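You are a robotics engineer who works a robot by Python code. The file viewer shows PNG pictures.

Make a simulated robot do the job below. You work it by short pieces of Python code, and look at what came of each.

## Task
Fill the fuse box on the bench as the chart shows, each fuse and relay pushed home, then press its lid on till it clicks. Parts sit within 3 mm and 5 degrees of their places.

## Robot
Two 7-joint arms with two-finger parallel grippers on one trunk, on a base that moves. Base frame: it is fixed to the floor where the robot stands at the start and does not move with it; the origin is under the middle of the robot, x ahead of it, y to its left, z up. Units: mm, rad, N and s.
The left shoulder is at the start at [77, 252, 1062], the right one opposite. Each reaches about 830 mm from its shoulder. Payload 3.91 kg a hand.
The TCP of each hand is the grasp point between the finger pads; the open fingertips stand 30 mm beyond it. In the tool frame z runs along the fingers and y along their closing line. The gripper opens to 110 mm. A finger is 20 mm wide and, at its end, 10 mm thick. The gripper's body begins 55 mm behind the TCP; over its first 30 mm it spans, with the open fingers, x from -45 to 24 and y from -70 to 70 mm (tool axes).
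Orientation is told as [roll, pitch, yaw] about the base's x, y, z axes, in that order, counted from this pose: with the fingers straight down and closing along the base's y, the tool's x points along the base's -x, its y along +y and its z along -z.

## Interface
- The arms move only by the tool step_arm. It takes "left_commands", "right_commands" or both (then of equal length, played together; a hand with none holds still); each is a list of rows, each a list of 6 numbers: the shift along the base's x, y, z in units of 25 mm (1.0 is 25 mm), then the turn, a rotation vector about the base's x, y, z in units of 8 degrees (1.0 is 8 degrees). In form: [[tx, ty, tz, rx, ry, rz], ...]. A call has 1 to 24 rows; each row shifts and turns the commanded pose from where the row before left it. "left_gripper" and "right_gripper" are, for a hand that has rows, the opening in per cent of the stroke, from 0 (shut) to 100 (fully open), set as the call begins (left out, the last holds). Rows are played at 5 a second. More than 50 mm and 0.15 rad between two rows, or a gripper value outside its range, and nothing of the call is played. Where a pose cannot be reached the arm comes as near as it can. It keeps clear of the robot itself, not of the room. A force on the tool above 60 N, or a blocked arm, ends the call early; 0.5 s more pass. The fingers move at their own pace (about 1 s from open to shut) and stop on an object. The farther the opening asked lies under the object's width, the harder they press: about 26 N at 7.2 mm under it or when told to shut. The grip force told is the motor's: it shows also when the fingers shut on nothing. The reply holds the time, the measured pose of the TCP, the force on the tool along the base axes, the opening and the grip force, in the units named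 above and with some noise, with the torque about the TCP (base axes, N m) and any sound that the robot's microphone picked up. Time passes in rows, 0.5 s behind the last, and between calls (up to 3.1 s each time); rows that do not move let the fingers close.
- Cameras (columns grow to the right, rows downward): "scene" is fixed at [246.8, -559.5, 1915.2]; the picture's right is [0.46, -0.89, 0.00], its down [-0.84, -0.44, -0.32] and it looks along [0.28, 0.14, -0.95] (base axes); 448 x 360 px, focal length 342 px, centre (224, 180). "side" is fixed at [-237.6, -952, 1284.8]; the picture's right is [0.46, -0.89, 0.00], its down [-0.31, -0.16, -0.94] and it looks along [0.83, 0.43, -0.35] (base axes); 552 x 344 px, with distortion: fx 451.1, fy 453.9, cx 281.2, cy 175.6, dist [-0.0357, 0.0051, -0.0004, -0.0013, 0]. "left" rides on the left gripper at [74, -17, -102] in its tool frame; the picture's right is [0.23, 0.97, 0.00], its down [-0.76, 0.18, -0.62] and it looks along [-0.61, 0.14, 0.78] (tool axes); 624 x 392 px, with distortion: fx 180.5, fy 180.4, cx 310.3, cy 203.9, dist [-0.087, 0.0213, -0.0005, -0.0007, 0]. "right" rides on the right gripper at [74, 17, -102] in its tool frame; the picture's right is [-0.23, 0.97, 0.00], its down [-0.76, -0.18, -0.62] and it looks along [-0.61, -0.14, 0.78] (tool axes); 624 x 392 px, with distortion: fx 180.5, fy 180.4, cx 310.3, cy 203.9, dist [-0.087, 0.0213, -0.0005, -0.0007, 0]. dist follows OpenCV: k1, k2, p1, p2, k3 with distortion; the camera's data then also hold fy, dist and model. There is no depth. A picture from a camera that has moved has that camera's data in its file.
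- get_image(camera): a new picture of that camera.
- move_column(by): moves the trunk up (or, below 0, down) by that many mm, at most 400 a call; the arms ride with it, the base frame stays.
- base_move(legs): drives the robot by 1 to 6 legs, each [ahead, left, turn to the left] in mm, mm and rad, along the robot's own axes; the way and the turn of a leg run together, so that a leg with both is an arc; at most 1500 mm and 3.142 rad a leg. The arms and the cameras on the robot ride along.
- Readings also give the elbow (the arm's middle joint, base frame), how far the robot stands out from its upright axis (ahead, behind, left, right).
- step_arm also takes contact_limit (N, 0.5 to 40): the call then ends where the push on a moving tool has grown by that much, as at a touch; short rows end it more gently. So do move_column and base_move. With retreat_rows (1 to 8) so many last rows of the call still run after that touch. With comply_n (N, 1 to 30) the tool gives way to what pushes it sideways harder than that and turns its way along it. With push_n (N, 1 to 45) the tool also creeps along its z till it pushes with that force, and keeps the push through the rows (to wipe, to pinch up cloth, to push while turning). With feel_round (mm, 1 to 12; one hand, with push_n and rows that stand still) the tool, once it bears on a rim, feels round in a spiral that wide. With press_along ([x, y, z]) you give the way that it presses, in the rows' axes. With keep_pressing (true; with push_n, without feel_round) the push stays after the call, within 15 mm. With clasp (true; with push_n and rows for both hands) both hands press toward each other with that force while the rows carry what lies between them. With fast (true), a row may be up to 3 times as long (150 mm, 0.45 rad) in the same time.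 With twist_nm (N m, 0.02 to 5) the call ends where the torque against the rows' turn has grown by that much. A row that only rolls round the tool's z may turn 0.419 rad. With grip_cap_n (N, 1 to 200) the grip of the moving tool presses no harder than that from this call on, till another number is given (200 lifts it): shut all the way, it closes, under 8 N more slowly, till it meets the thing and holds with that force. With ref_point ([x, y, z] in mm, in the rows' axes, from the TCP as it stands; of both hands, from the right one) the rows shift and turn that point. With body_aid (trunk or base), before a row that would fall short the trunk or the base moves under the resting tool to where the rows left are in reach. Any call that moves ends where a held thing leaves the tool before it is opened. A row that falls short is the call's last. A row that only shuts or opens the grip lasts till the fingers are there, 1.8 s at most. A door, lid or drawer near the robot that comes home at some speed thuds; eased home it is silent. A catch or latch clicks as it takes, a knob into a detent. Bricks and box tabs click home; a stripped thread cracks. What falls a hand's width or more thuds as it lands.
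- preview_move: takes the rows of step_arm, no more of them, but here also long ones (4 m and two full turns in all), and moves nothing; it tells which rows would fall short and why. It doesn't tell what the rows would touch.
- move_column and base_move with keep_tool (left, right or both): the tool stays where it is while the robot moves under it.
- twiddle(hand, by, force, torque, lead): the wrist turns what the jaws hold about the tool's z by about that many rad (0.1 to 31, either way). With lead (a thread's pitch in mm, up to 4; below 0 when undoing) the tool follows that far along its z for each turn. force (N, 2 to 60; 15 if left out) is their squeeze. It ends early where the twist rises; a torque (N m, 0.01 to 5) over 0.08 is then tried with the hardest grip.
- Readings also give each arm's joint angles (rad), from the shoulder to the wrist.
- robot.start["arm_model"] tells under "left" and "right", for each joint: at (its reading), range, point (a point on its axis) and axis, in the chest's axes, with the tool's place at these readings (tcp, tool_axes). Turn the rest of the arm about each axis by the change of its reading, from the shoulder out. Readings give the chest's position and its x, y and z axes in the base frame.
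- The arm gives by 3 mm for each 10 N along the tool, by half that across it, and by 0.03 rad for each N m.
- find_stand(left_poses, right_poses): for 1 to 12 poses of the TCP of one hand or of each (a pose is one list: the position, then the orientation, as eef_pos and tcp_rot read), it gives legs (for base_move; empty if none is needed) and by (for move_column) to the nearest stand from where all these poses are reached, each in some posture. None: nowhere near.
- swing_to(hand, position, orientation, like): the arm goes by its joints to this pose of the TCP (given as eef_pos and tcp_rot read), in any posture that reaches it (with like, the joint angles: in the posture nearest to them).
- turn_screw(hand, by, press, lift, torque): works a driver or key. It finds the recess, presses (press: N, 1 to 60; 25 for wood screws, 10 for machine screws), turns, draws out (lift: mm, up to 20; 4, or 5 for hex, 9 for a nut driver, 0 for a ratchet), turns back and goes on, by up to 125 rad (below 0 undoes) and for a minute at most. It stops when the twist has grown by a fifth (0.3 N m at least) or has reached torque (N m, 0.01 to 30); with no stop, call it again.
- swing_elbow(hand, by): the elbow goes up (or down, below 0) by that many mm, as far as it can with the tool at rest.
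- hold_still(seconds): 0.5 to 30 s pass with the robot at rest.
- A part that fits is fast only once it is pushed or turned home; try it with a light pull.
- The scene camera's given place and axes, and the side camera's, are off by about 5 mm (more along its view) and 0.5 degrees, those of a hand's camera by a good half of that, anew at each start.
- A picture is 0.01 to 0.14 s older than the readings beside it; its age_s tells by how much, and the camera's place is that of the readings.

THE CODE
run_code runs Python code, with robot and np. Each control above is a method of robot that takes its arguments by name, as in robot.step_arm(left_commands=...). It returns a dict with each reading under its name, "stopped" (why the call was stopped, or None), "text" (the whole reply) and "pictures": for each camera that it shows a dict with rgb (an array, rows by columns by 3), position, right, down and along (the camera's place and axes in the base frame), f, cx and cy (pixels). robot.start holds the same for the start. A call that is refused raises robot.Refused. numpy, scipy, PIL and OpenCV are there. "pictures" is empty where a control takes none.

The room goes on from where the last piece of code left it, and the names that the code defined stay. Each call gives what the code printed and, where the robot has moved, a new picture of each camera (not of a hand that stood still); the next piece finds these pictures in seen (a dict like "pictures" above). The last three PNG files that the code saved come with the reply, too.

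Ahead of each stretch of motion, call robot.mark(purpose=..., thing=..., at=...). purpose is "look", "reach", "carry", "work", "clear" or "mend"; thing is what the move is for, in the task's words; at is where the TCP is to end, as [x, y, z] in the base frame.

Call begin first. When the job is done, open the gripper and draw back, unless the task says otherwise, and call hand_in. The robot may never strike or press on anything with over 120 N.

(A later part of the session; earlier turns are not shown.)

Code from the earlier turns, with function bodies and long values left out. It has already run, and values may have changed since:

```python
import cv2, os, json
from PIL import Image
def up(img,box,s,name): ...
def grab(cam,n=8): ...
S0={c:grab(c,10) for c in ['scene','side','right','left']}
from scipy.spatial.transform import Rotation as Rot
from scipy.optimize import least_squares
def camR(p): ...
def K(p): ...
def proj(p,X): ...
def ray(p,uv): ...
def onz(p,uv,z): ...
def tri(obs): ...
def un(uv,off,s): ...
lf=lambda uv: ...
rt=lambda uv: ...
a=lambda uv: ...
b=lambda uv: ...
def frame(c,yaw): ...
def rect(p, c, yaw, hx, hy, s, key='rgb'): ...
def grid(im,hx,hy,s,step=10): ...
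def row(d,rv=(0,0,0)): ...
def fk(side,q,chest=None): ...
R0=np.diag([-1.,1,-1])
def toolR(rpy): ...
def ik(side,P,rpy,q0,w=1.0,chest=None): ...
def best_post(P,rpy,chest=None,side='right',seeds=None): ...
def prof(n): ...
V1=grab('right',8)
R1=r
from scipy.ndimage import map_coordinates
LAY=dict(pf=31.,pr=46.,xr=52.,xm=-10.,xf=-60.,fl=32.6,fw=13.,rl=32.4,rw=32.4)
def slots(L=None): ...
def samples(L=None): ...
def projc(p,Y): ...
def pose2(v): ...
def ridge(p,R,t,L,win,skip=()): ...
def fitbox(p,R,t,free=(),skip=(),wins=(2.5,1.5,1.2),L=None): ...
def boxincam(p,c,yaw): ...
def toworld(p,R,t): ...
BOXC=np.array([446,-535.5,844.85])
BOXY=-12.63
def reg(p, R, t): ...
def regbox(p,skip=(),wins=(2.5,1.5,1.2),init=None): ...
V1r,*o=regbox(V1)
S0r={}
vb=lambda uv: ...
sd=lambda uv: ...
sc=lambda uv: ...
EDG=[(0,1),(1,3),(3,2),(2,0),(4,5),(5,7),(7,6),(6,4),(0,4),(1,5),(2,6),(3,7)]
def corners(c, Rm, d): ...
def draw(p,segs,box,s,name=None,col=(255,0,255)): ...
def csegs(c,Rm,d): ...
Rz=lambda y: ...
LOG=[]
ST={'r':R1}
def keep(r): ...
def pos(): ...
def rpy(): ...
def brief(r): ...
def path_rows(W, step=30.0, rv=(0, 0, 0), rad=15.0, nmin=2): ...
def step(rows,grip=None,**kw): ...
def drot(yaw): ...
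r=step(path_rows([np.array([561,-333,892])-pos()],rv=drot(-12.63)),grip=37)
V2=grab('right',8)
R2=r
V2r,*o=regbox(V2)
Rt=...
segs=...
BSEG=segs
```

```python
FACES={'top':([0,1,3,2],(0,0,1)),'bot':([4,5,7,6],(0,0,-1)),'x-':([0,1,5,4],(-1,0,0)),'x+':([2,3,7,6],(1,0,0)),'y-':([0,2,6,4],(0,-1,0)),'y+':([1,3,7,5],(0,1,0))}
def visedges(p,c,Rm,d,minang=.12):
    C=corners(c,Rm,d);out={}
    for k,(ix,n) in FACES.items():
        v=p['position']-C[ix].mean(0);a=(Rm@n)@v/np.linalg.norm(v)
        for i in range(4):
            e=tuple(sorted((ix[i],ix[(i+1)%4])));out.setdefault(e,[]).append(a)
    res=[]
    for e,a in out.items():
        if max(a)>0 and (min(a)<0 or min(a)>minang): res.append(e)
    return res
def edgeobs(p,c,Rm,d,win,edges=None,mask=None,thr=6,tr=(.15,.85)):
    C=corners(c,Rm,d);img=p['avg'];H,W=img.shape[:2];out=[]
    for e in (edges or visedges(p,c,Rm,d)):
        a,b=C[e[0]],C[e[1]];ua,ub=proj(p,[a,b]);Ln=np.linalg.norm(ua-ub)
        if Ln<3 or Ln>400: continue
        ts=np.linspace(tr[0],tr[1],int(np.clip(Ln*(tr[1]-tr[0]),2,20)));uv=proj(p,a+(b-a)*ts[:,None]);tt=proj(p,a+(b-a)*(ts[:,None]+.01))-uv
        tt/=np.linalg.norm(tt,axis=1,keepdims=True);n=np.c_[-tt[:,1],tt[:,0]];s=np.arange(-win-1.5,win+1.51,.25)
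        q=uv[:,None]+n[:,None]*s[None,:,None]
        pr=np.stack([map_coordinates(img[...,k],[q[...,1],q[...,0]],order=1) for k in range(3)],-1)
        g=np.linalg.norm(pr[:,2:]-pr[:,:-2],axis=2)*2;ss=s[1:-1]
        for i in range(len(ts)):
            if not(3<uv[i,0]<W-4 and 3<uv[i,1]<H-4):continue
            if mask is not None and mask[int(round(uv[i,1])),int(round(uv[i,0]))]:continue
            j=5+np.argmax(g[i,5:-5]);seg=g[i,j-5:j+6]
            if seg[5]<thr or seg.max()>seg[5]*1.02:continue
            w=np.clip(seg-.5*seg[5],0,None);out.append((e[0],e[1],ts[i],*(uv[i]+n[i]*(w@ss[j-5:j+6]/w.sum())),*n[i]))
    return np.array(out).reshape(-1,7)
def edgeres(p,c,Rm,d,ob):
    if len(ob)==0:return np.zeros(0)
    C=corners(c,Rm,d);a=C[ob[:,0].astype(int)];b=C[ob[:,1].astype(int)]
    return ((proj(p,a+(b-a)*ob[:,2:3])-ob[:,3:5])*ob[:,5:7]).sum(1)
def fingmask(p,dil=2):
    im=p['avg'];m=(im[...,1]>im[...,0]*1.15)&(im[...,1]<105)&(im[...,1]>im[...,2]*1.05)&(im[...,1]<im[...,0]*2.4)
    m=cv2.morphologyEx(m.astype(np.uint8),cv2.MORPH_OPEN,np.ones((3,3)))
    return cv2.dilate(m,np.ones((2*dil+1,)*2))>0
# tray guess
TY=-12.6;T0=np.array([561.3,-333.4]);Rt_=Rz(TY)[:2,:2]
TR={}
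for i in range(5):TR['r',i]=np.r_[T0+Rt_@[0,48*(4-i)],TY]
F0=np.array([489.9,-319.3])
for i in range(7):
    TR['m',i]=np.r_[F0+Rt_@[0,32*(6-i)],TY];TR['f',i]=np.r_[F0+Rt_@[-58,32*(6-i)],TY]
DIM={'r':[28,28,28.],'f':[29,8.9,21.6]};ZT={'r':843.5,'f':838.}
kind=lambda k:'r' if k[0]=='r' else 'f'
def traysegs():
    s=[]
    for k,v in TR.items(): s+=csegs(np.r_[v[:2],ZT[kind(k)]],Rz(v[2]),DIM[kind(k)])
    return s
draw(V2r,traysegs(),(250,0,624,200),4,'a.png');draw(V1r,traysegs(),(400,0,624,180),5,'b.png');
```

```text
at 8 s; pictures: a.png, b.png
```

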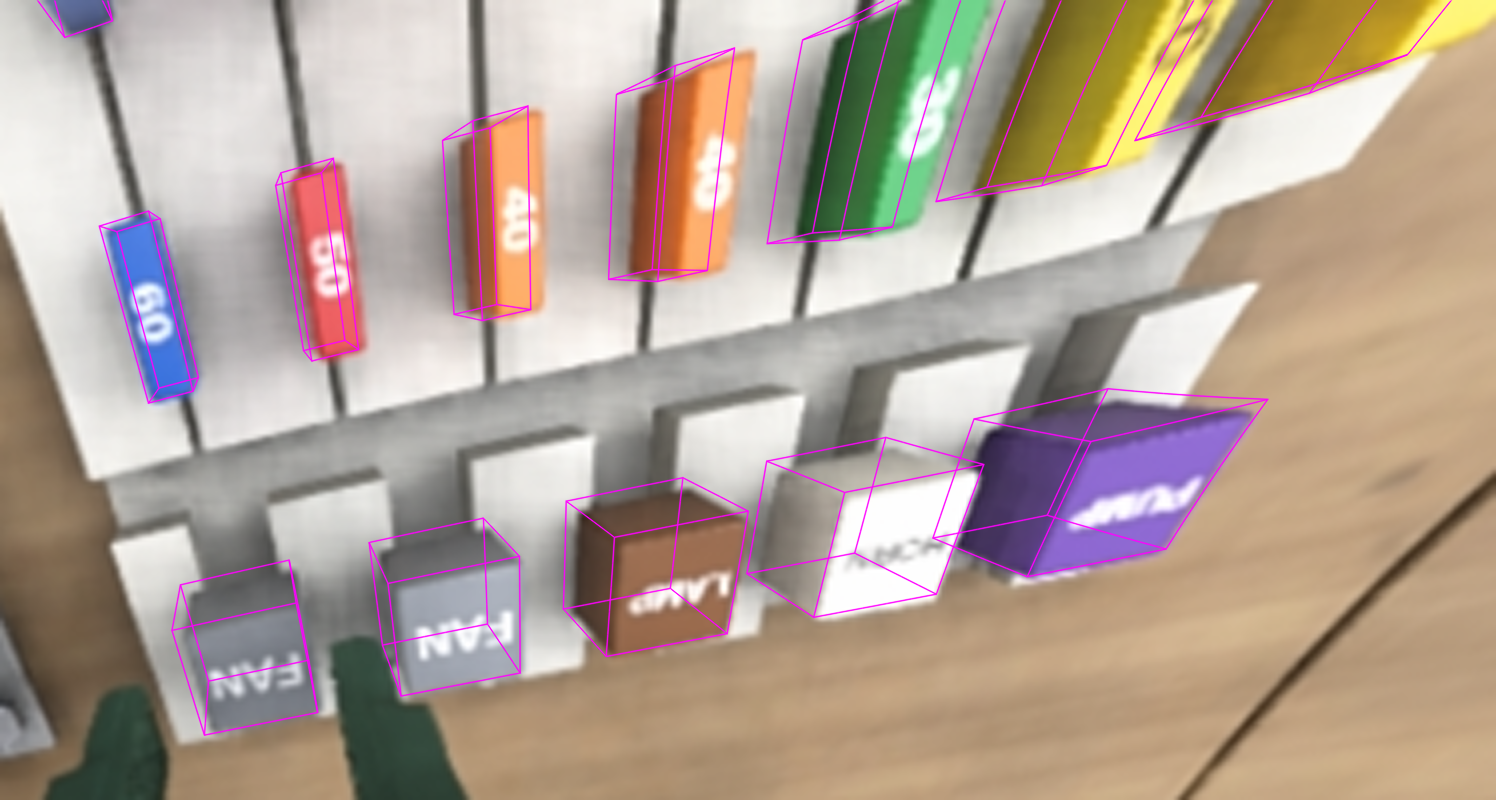

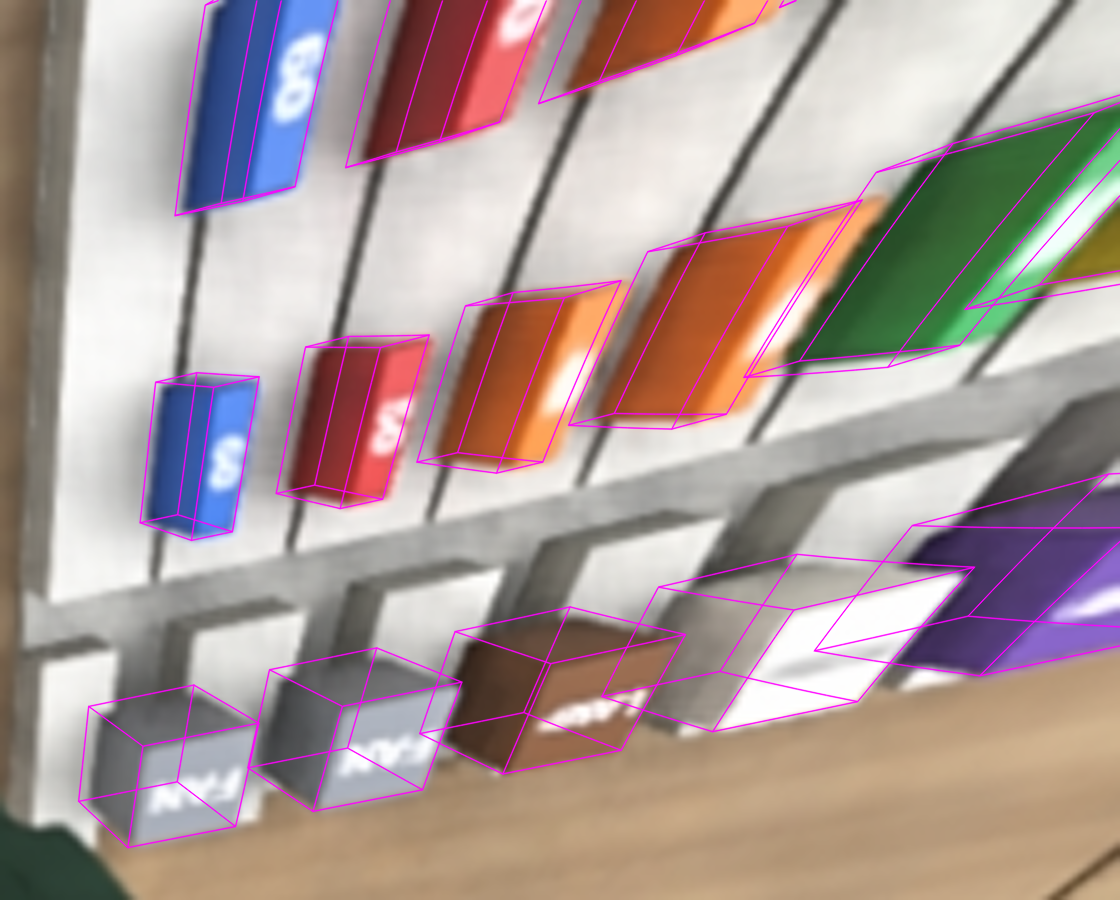

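```python
for i in range(7):
    TR['m',i]=np.r_[F0+Rt_@[0.2,32.6*(6-i)+.3],TY];TR['f',i]=np.r_[F0+Rt_@[-57.8,32.6*(6-i)+.3],TY]
for i in range(5):TR['r',i]=np.r_[T0+Rt_@[.5,48*(4-i)+.3],TY]
DIM={'r':[26,26,25.],'f':[29,8.9,20.]}
def fitgroup(keys,views,wins=(2.5,1.5,1.2,1.0)):
    kd=kind(keys[0]);v=np.r_[ZT[kd],DIM[kd],np.concatenate([TR[k] for k in keys])]
    for win in wins:
        obs=[(p,i,edgeobs(p,np.r_[v[4+3*i:6+3*i],v[0]],Rz(v[6+3*i]),v[1:4],win,mask=m if kd=='r' else None)) for p,m in views for i in range(len(keys))]
        f=lambda v:np.concatenate([edgeres(p,np.r_[v[4+3*i:6+3*i],v[0]],Rz(v[6+3*i]),v[1:4],ob) for p,i,ob in obs])
        s=least_squares(f,v,loss='cauchy',f_scale=.3);v=s.x
    return v,np.median(np.abs(s.fun)),len(s.fun)
views=[(V1r,fingmask(V1r)),(V2r,fingmask(V2r))]
for keys in ([('r',i) for i in (0,1,2,3,4)],[('m',i) for i in (3,4,5,6)]):
    v,e,n=fitgroup(keys,views);print(v[:4],e,n);kd=kind(keys[0]);ZT[kd]=v[0];DIM[kd]=list(v[1:4])
    for i,k in enumerate(keys):TR[k]=v[4+3*i:7+3*i];print(k,TR[k],Rz(BOXY)[:2,:2].T@(TR[k][:2]-BOXC[:2]))
draw(V2r,traysegs(),(250,0,624,200),4,'a.png');
# fingers against the nominal tool
def tooltips(p,gap):
    Rc=camR(p);Rct=np.array([[-0.2277,0.9737,0],[-0.7612,-0.1779,-0.6237],[-0.6073,-0.1421,0.7817]]);Rtl=Rc.T@Rct;tcp=p['position']-Rtl@[74,17,-102]
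    s=[]
    for sg in(-1,1): s+=csegs(tcp+Rtl@[0,sg*(gap/2+5),30],Rtl,(20,10,50))
    return s
im1=draw(V2,tooltips(V2,36.8),(240,140,390,240),9);im2=draw(V1,tooltips(V1,110.1),(190,135,460,245),5)
Image.fromarray(np.vstack([im1,im2])).save('b.png')
```

```text
[842.66  27.12  27.21  25.05] 0.23393044244987798 1170
('r', 0) [ 605.08 -145.08  -14.31] [ 69.86 415.76]
('r', 1) [ 594.3  -192.03  -12.55] [ 69.61 367.59]
('r', 2) [ 583.99 -238.56  -13.82] [ 69.73 319.93]
('r', 3) [ 573.43 -285.49  -12.87] [ 69.68 271.82]
('r', 4) [ 562.75 -332.26  -11.67] [ 69.48 223.85]
[838.13  28.44   8.31  21.12] 0.2033306534539069 647
('m', 3) [ 512.11 -222.07  -12.68] [ -4.02 320.3 ]
('m', 4) [ 504.87 -254.34  -12.73] [ -4.03 287.23]
('m', 5) [ 497.69 -286.33  -12.86] [ -4.05 254.44]
('m', 6) [ 490.29 -318.92  -12.64] [ -4.14 221.02]
at 8 s; pictures: a.png, b.png
```

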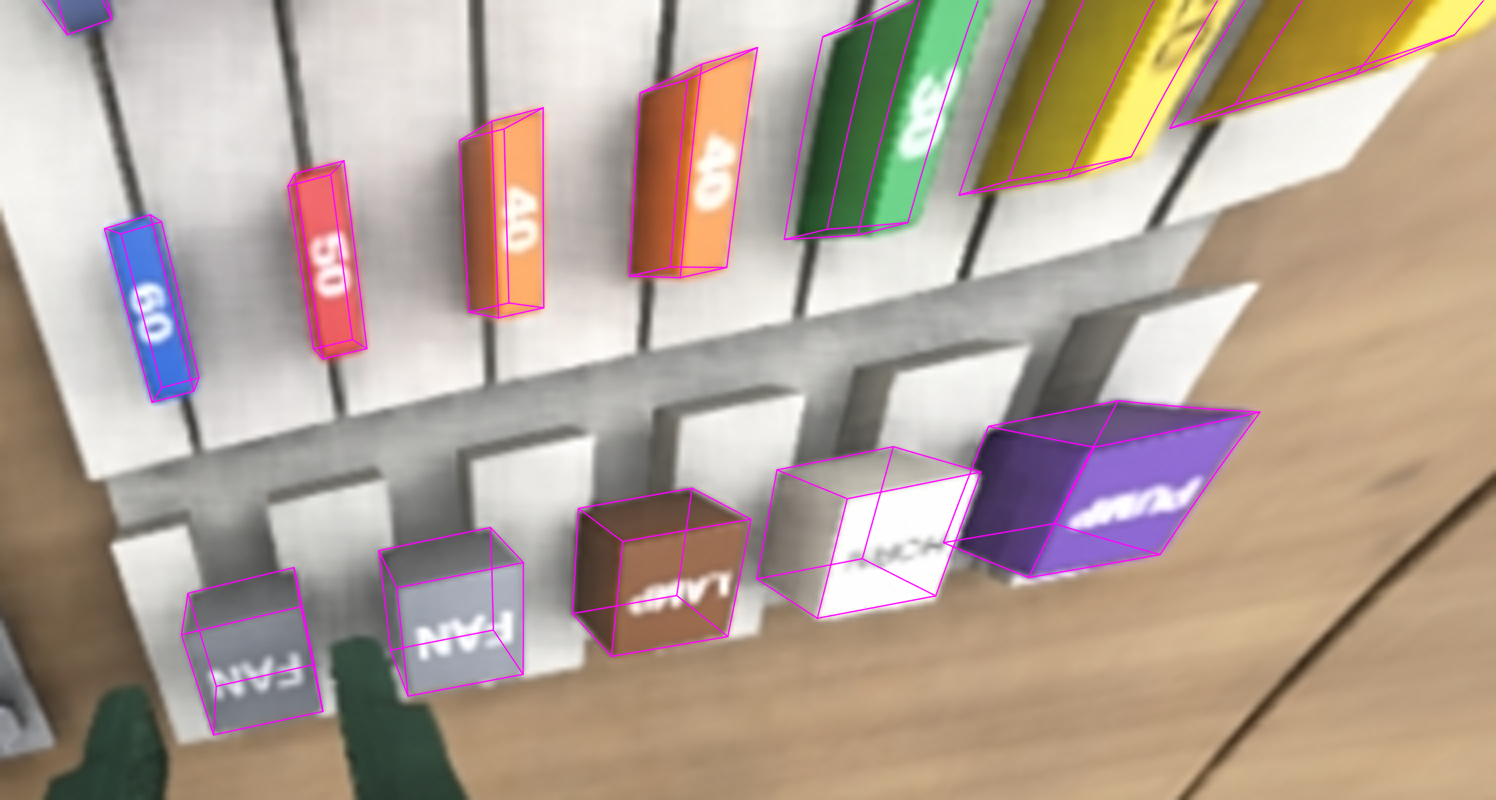

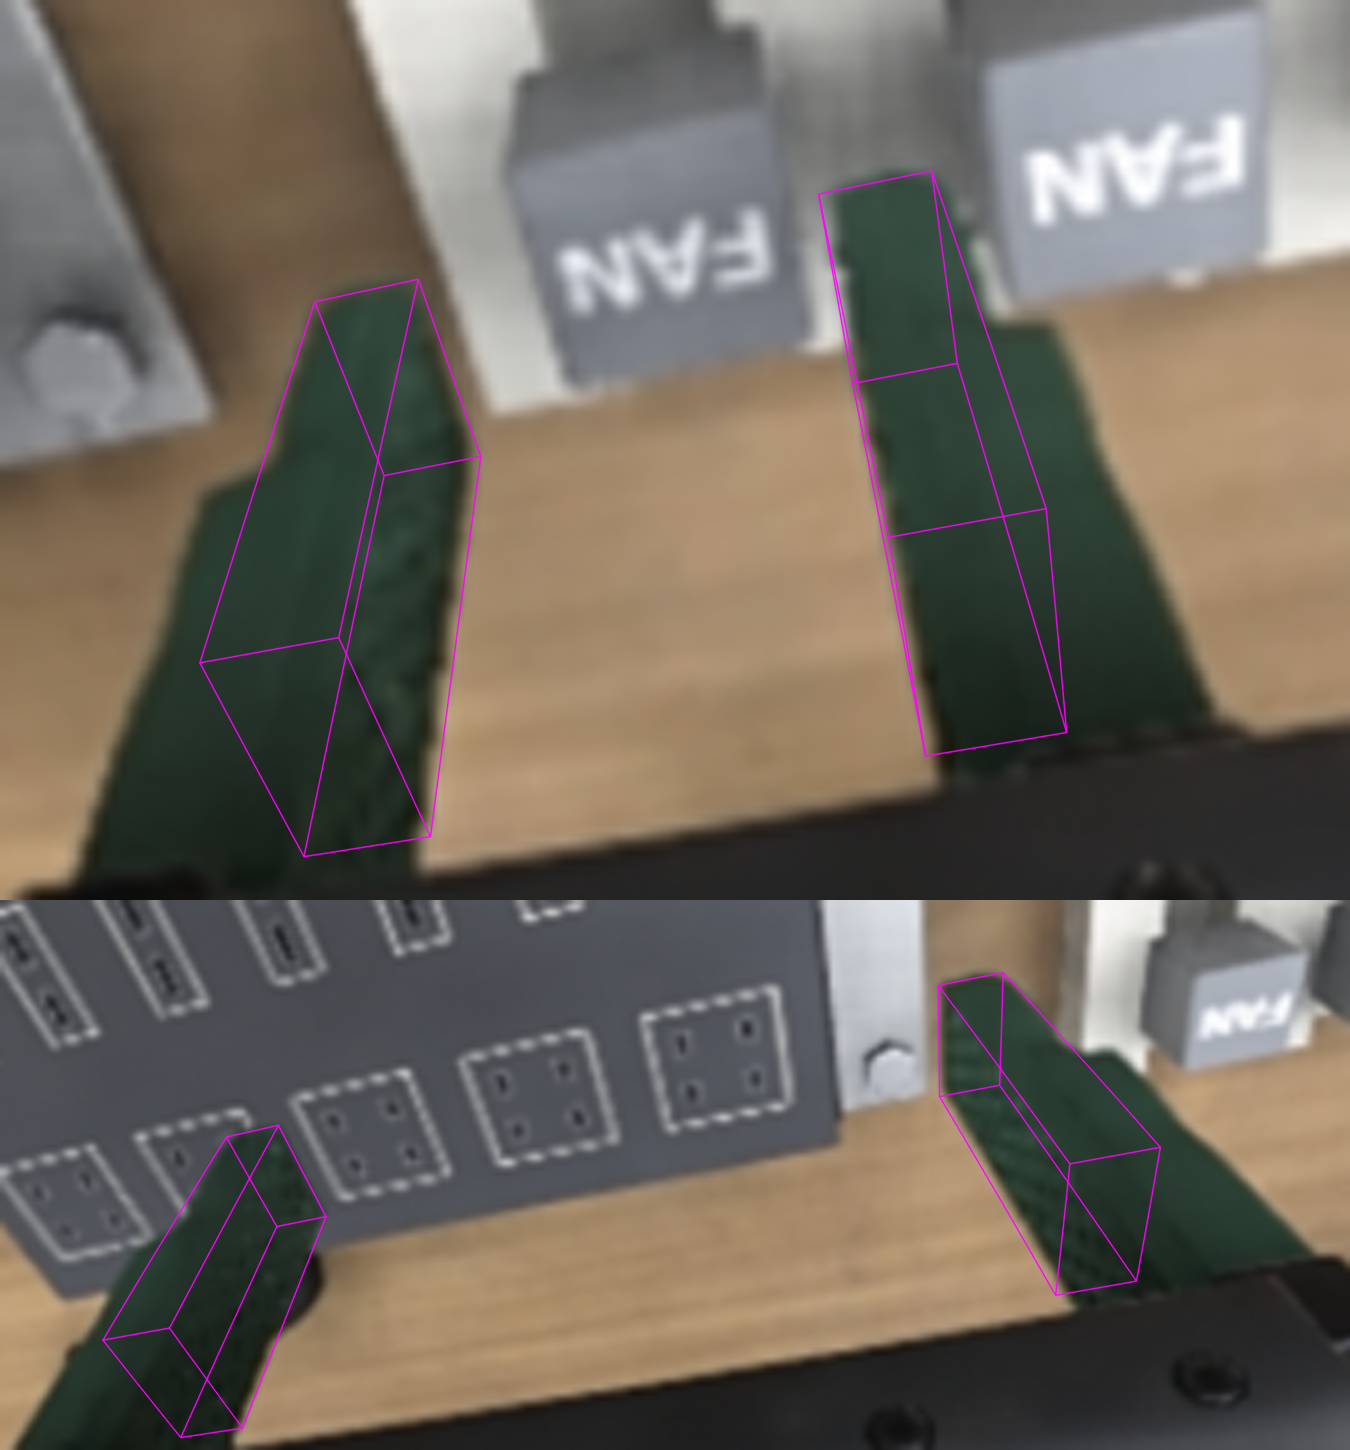

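```python
RB=Rz(BOXY)
def B2W(l): return BOXC+RB@np.array(l,float)
def W2B(w): return RB.T@(np.array(w,float)-BOXC)
Rct=np.array([[-0.2277,0.9737,0],[-0.7612,-0.1779,-0.6237],[-0.6073,-0.1421,0.7817]]);U,_,Vt=np.linalg.svd(Rct);Rct=U@Vt
CAMT=np.array([74,16.7,-102.])
def truetool(pr):
    Rtl=camR(pr).T@Rct;tcp=pr['position']-Rtl@CAMT
    return W2B(tcp),Rot.from_matrix(RB.T@Rtl@R0).as_euler('xyz',degrees=True),Rtl
print(truetool(V2r)[:2],W2B(pos()));print(truetool(V1r)[:2],W2B(R1['right_eef_pos']))
# commanded pose, tracked
CMD={'p':np.array([480,-470,945.])+np.array([561,-333,892])-np.array(R1['right_eef_pos'])}
print(W2B(CMD['p']))
def stepB(W,grip=None,rv=(0,0,0),stepmm=30.,still=0,nmin=2,rad=15.,**kw):
    rows=path_rows([RB@np.array(w,float) for w in W],step=stepmm,rv=RB@np.array(rv,float),nmin=nmin,rad=rad)+[[0]*6]*still
    r=step(rows,grip,**kw);CMD['p']=CMD['p']+RB@np.array(W[-1],float);return r
HIST=[]
def look(n=6,skip=(),guess=None):
    p=grab('right',n)
    q,nn,rms,tw=regbox(p,skip=skip,wins=(3,2,1.5,1.2))
    t,a,_=truetool(q);HIST.append(dict(true=t,ang=a,cmd=W2B(CMD['p']),read=W2B(pos()),camread=truetool(p)[0],q=ST['r']['right_joint angles'],F=ST['r']['right_force']))
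    print('look n',nn,'rms %.2f'%rms,'true',t,a,'| true-cmd',t-W2B(CMD['p']),'true-read',t-W2B(pos()),'true-camread',t-truetool(p)[0]);return q
TB={('r',i):np.array([69.6,223.9+48*(4-i),ZT['r']-BOXC[2]]) for i in range(5)}
for i in range(7):
    TB['m',i]=np.array([-4.1,221.1+33*(6-i),ZT['f']-BOXC[2]]);TB['f',i]=np.array([-62.1,221.1+33*(6-i),ZT['f']-BOXC[2]])
tgt=TB['r',4]+[0,0,14];d=tgt-truetool(V2r)[0];print(d)
r=stepB([[d[0],d[1],-10],d],stepmm=10)
V3=look()
draw(V3,traysegs()+tooltips(V3,38.5),(240,100,400,230),8,'a.png');
```

```text
(array([ 67.01, 222.16,  46.9 ]), array([0.2 , 0.15, 0.15])) [ 66.62 223.17  45.95]
(array([ 19.23,  70.95, 100.97]), array([ 0.15,  0.27, -0.5 ])) [ 19.59  71.72 101.45]
[ 67.2  222.38  45.85]
[  2.59   1.74 -35.09]
t 8.9 p [562.7, -331.8, 855.9] [0.001, 0.0, -0.218] F [0.0, 0.2, 0.4] T [-0.02, -0.01, -0.01] gap 36.8 0.1 stop None []
look n 236 rms 0.12 true [ 69.61 223.08  10.96] [0.27 0.04 0.15] | true-cmd [-0.18 -1.03  0.2 ] true-read [ 0.27 -1.21 -0.09] true-camread [-1.28 -2.21  0.45]
at 9 s; pictures: scene, right, side, a.png
```

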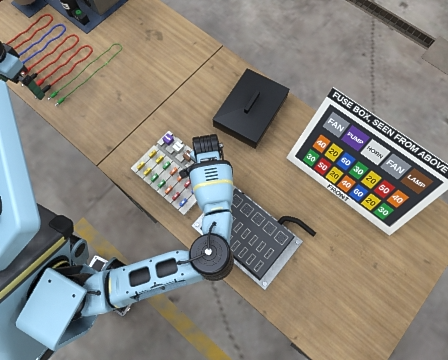

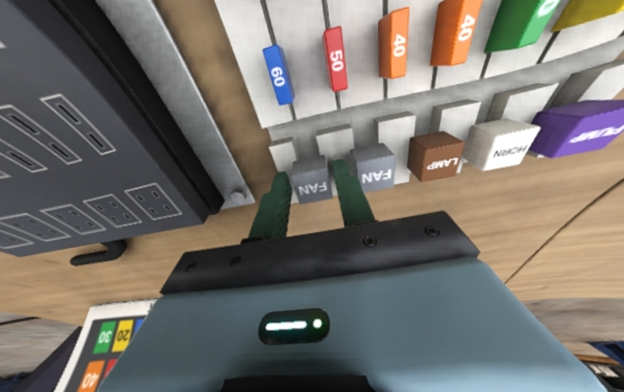

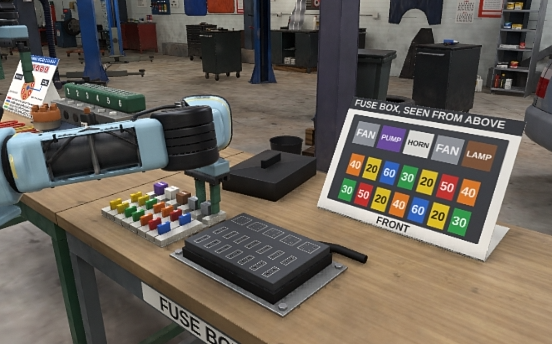

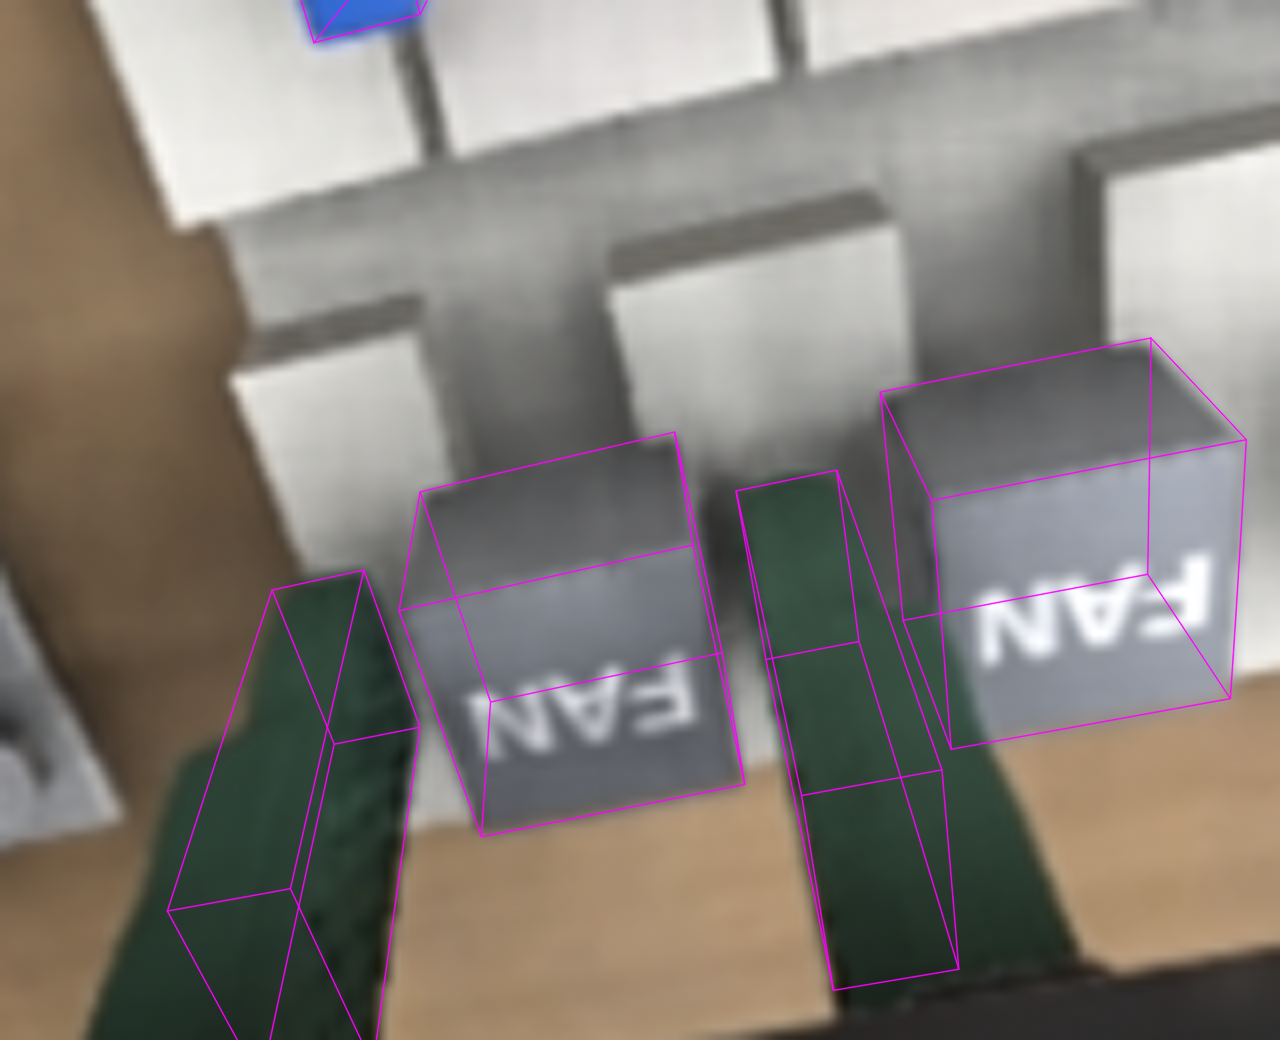

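```python
r=stepB([[0,.7,0]],grip=0,nmin=1,still=2)
V4=look()
draw(V4,traysegs(),(240,100,400,230),8,'a.png');
```

```text
t 9.9 p [563.1, -331.8, 855.6] [0.001, 0.0, -0.218] F [-0.2, 0.5, 0.3] T [-0.01, -0.03, -0.04] gap 26.8 25.8 stop None []
look n 236 rms 0.12 true [ 68.99 223.84  10.9 ] [0.26 0.04 0.15] | true-cmd [-0.8  -0.97  0.13] true-read [-0.74 -0.53  0.15] true-camread [-1.03 -1.01  0.44]
at 10 s; pictures: scene, right, side, a.png
```

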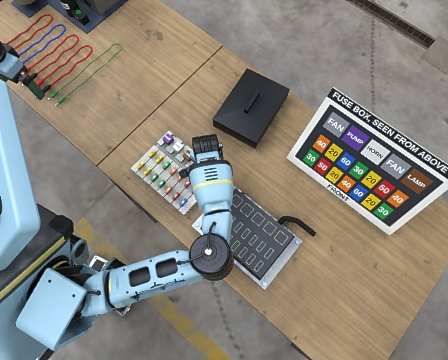

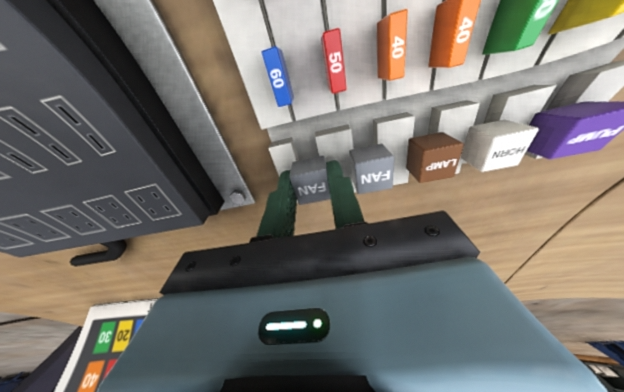

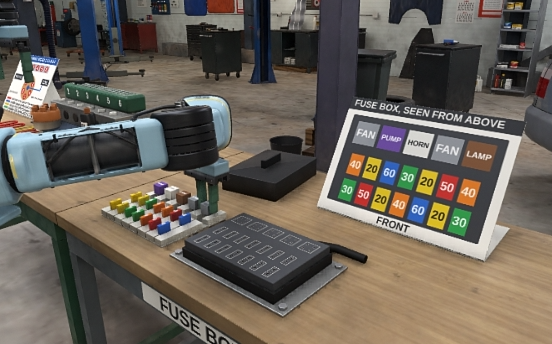

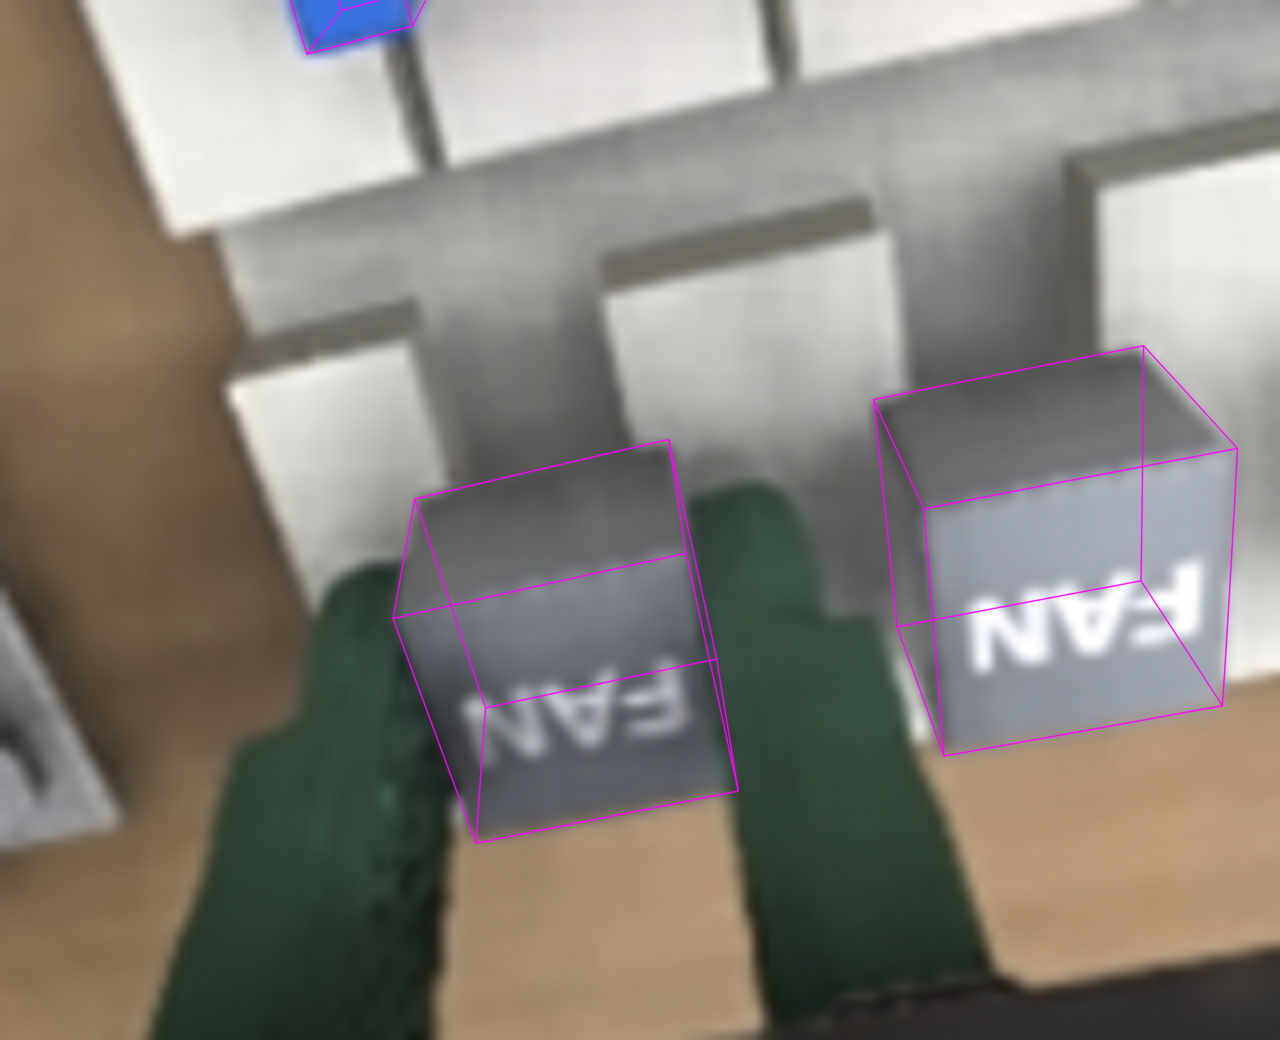

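```python
SL={k:np.array([v[0],v[1],0.]) for k,v in slots().items()}
t4=truetool(V4)[0];off=TB['r',4]-t4;print(off)
tgt=SL['r',0]-[off[0],off[1],0]+[0,0,57]
robot.mark(purpose='carry',thing='FAN relay',at=list(np.round(B2W(SL['r',0]+[0,0,38]),1)))
d=tgt-t4
r=stepB([[0,0,56],[d[0],d[1],56],d],stepmm=24,rv=(-.2,0,-.15),rad=30)
V5=look()
def held(p,off,kd):
    t,a,Rtl=truetool(p);Rm=Rtl@R0;return B2W(t)+Rm@off,Rm
c,Rm=held(V5,off,'r')
draw(V5,BSEG+csegs(c,Rm,DIM['r']),(220,90,400,230),8,'a.png');
sv=grab('side',4);up(sv['rgb'],(200,170,290,250),10,'b.png')
```

```text
[  0.61   0.06 -13.09]
t 12.0 p [517.9, -454.7, 901.6] [-0.006, -0.001, -0.216] F [0.5, -0.5, 0.6] T [0.06, -0.04, -0.03] gap 26.8 25.4 stop None []
look n 536 rms 0.11 true [51.98 93.01 58.37] [-0.23  0.11  0.23] | true-cmd [-0.11  0.09  1.5 ] true-read [-0.51 -1.56  1.62] true-camread [-1.62 -2.51  0.92]
at 12 s; pictures: scene, right, side, a.png, b.png
```

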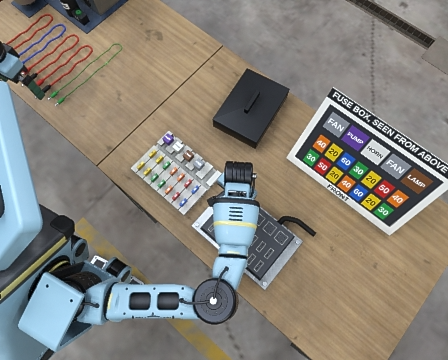

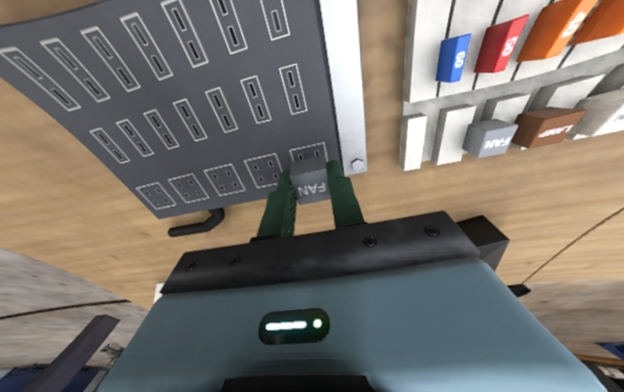

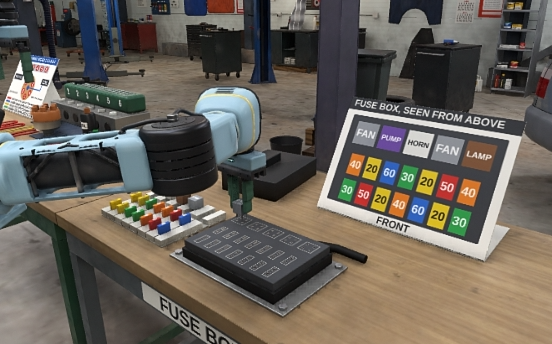

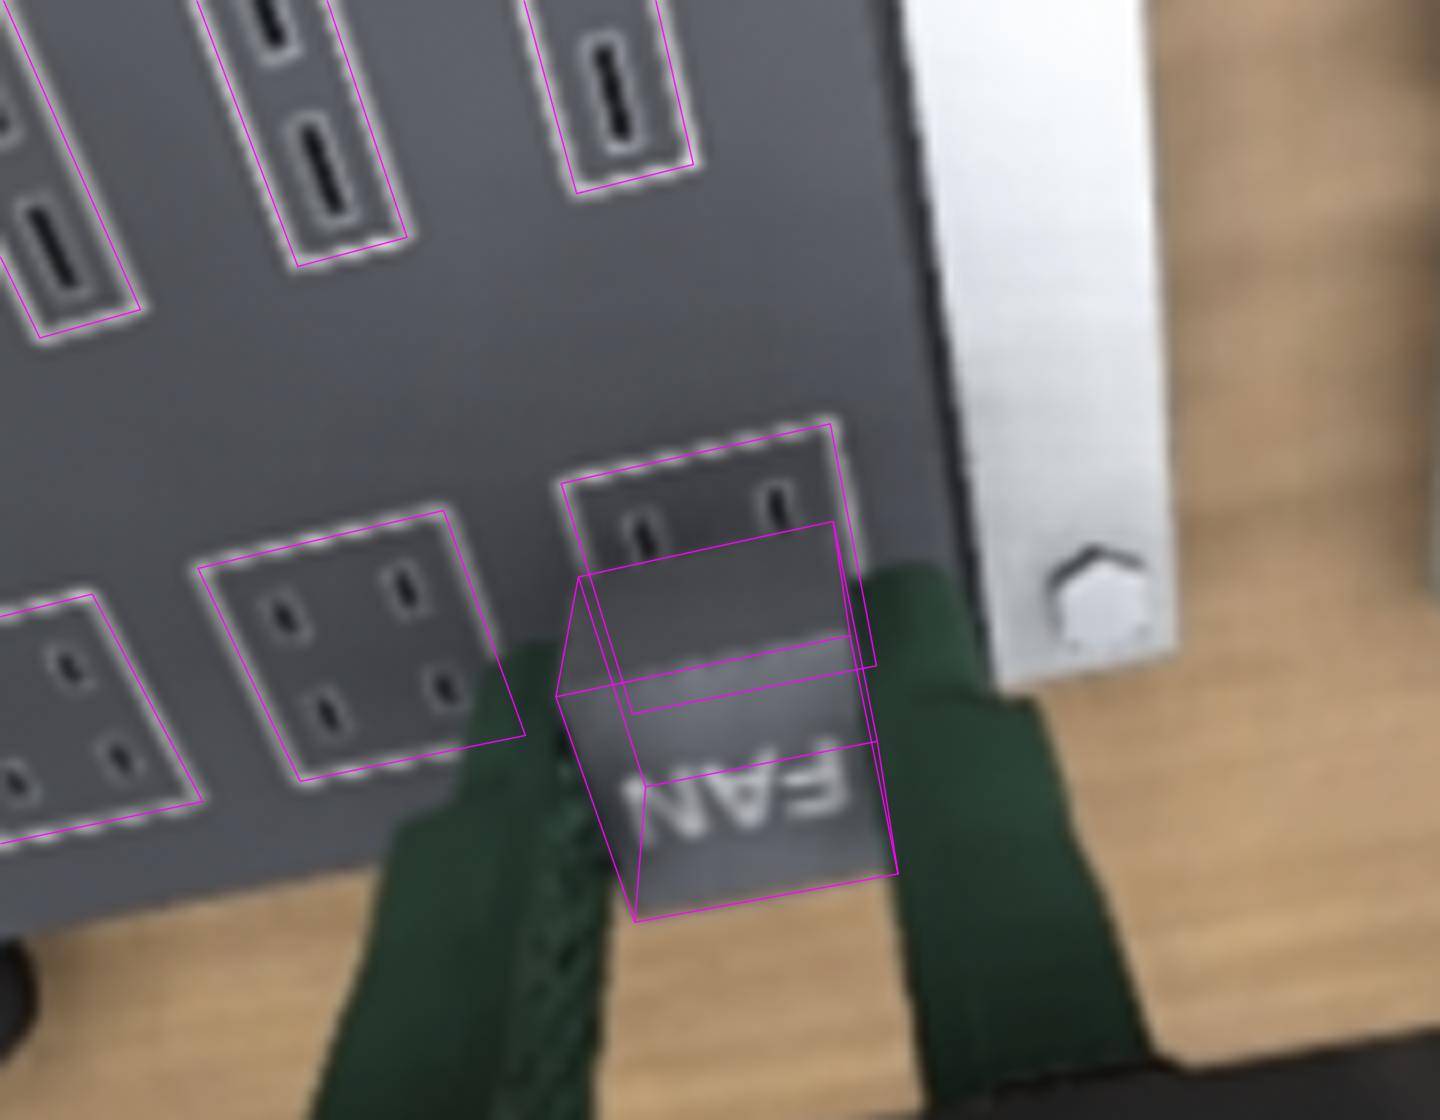

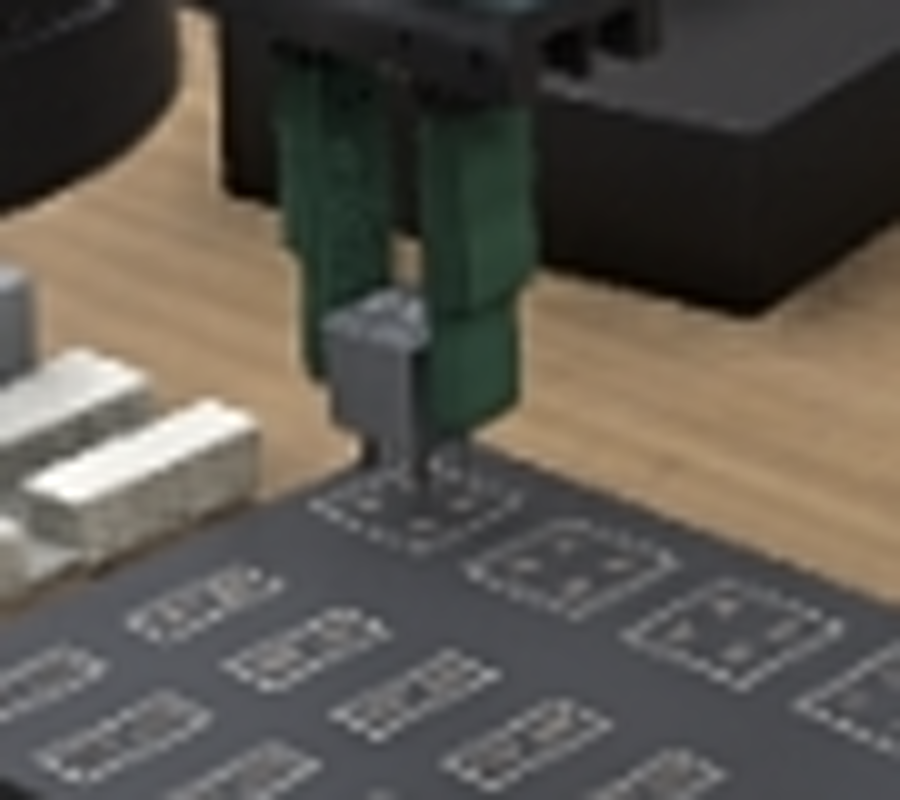

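```python
def tipB(p,off,L):
    t,a,Rtl=truetool(p);return t+RB.T@Rtl@R0@(off+[0,0,-L])
e=SL['r',0]-tipB(V5,off,36);print(e)
r=stepB([[e[0],e[1],-6.5]],rv=(.15,0,-.15),nmin=2)
V6=look()
print(SL['r',0]-tipB(V6,off,36))
sv=grab('side',4);up(sv['rgb'],(200,170,290,250),10,'b.png')
```

```text
[-0.6  -0.87 -9.28]
t 12.7 p [516.2, -455.6, 896.1] [-0.006, 0.0, -0.216] F [0.3, 0.5, 0.0] T [0.03, 0.0, -0.01] gap 26.8 25.9 stop None []
look n 522 rms 0.11 true [51.16 92.04 51.43] [-0.26  0.16  0.25] | true-cmd [-0.33  0.    1.07] true-read [ 0.13 -1.27  0.18] true-camread [-1.9  -1.63 -0.18]
[ 0.27  0.11 -2.35]
at 13 s; pictures: scene, right, side, b.png
```

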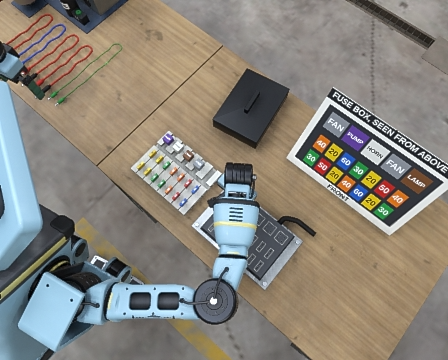

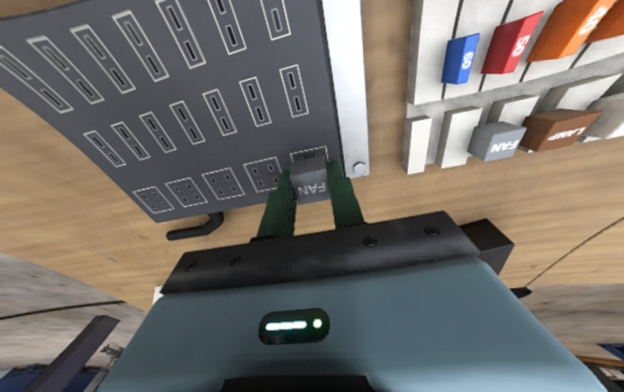

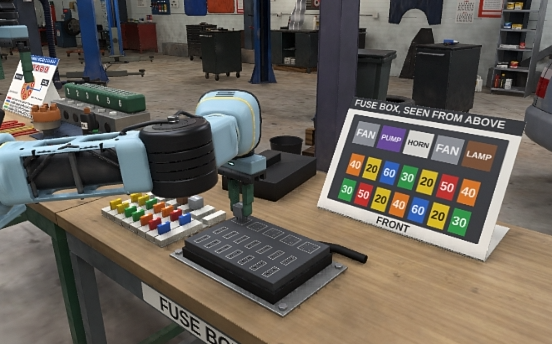

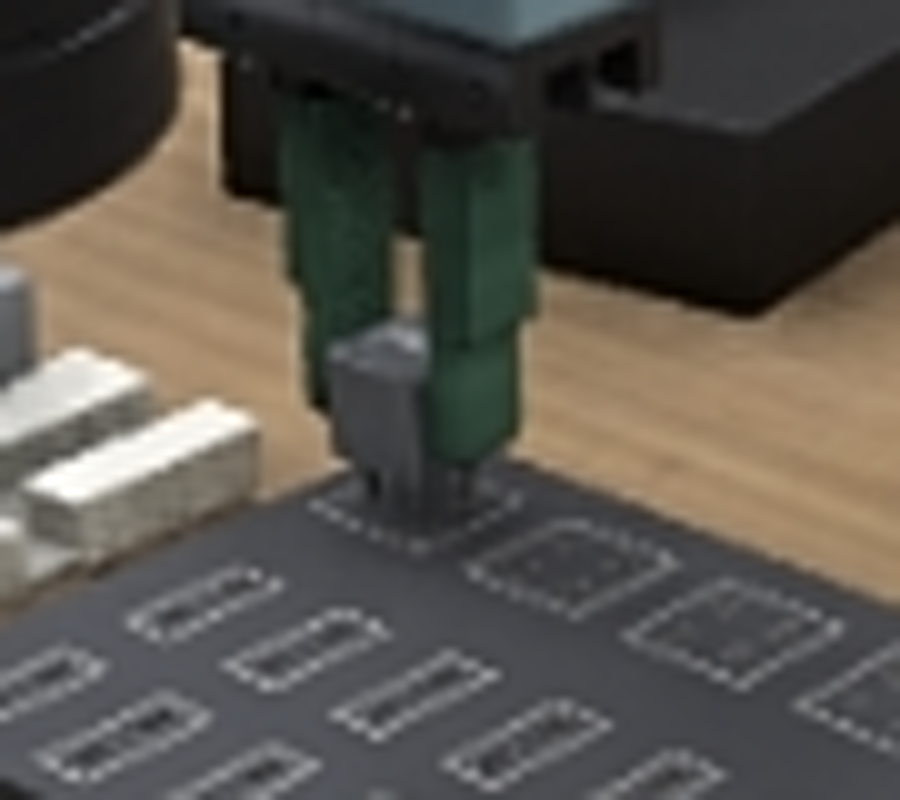

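```python
robot.mark(purpose='work',thing='FAN relay',at=list(np.round(B2W(SL['r',0]+[0,0,38]),1)))
rows=[row(RB@[.2,.1,-2.7])]+[row([0,0,-2.7])]*4
r=step(rows,contact_limit=14);CMD['p']=CMD['p']+RB@[.2,.1,-13.5]
V7=look()
print(SL['r',0]-tipB(V7,off,25))
c,Rm=held(V7,off,'r')
draw(V7,BSEG+csegs(c,Rm,DIM['r']),(220,90,400,230),8,'a.png');
```

```text
t 14.1 p [517.2, -456.2, 886.9] [-0.007, -0.004, -0.218] F [-0.8, -1.0, 11.5] T [-0.05, 0.08, -0.02] gap 26.8 26.3 stop None []
look n 508 rms 0.12 true [51.16 92.51 43.3 ] [-0.26 -0.08  0.17] | true-cmd [-0.53  0.37  6.43] true-read [-0.98 -0.44  1.25] true-camread [-0.65 -0.92  0.48]
[ 0.08 -0.4  -5.22]
at 14 s; pictures: scene, right, side, a.png
```

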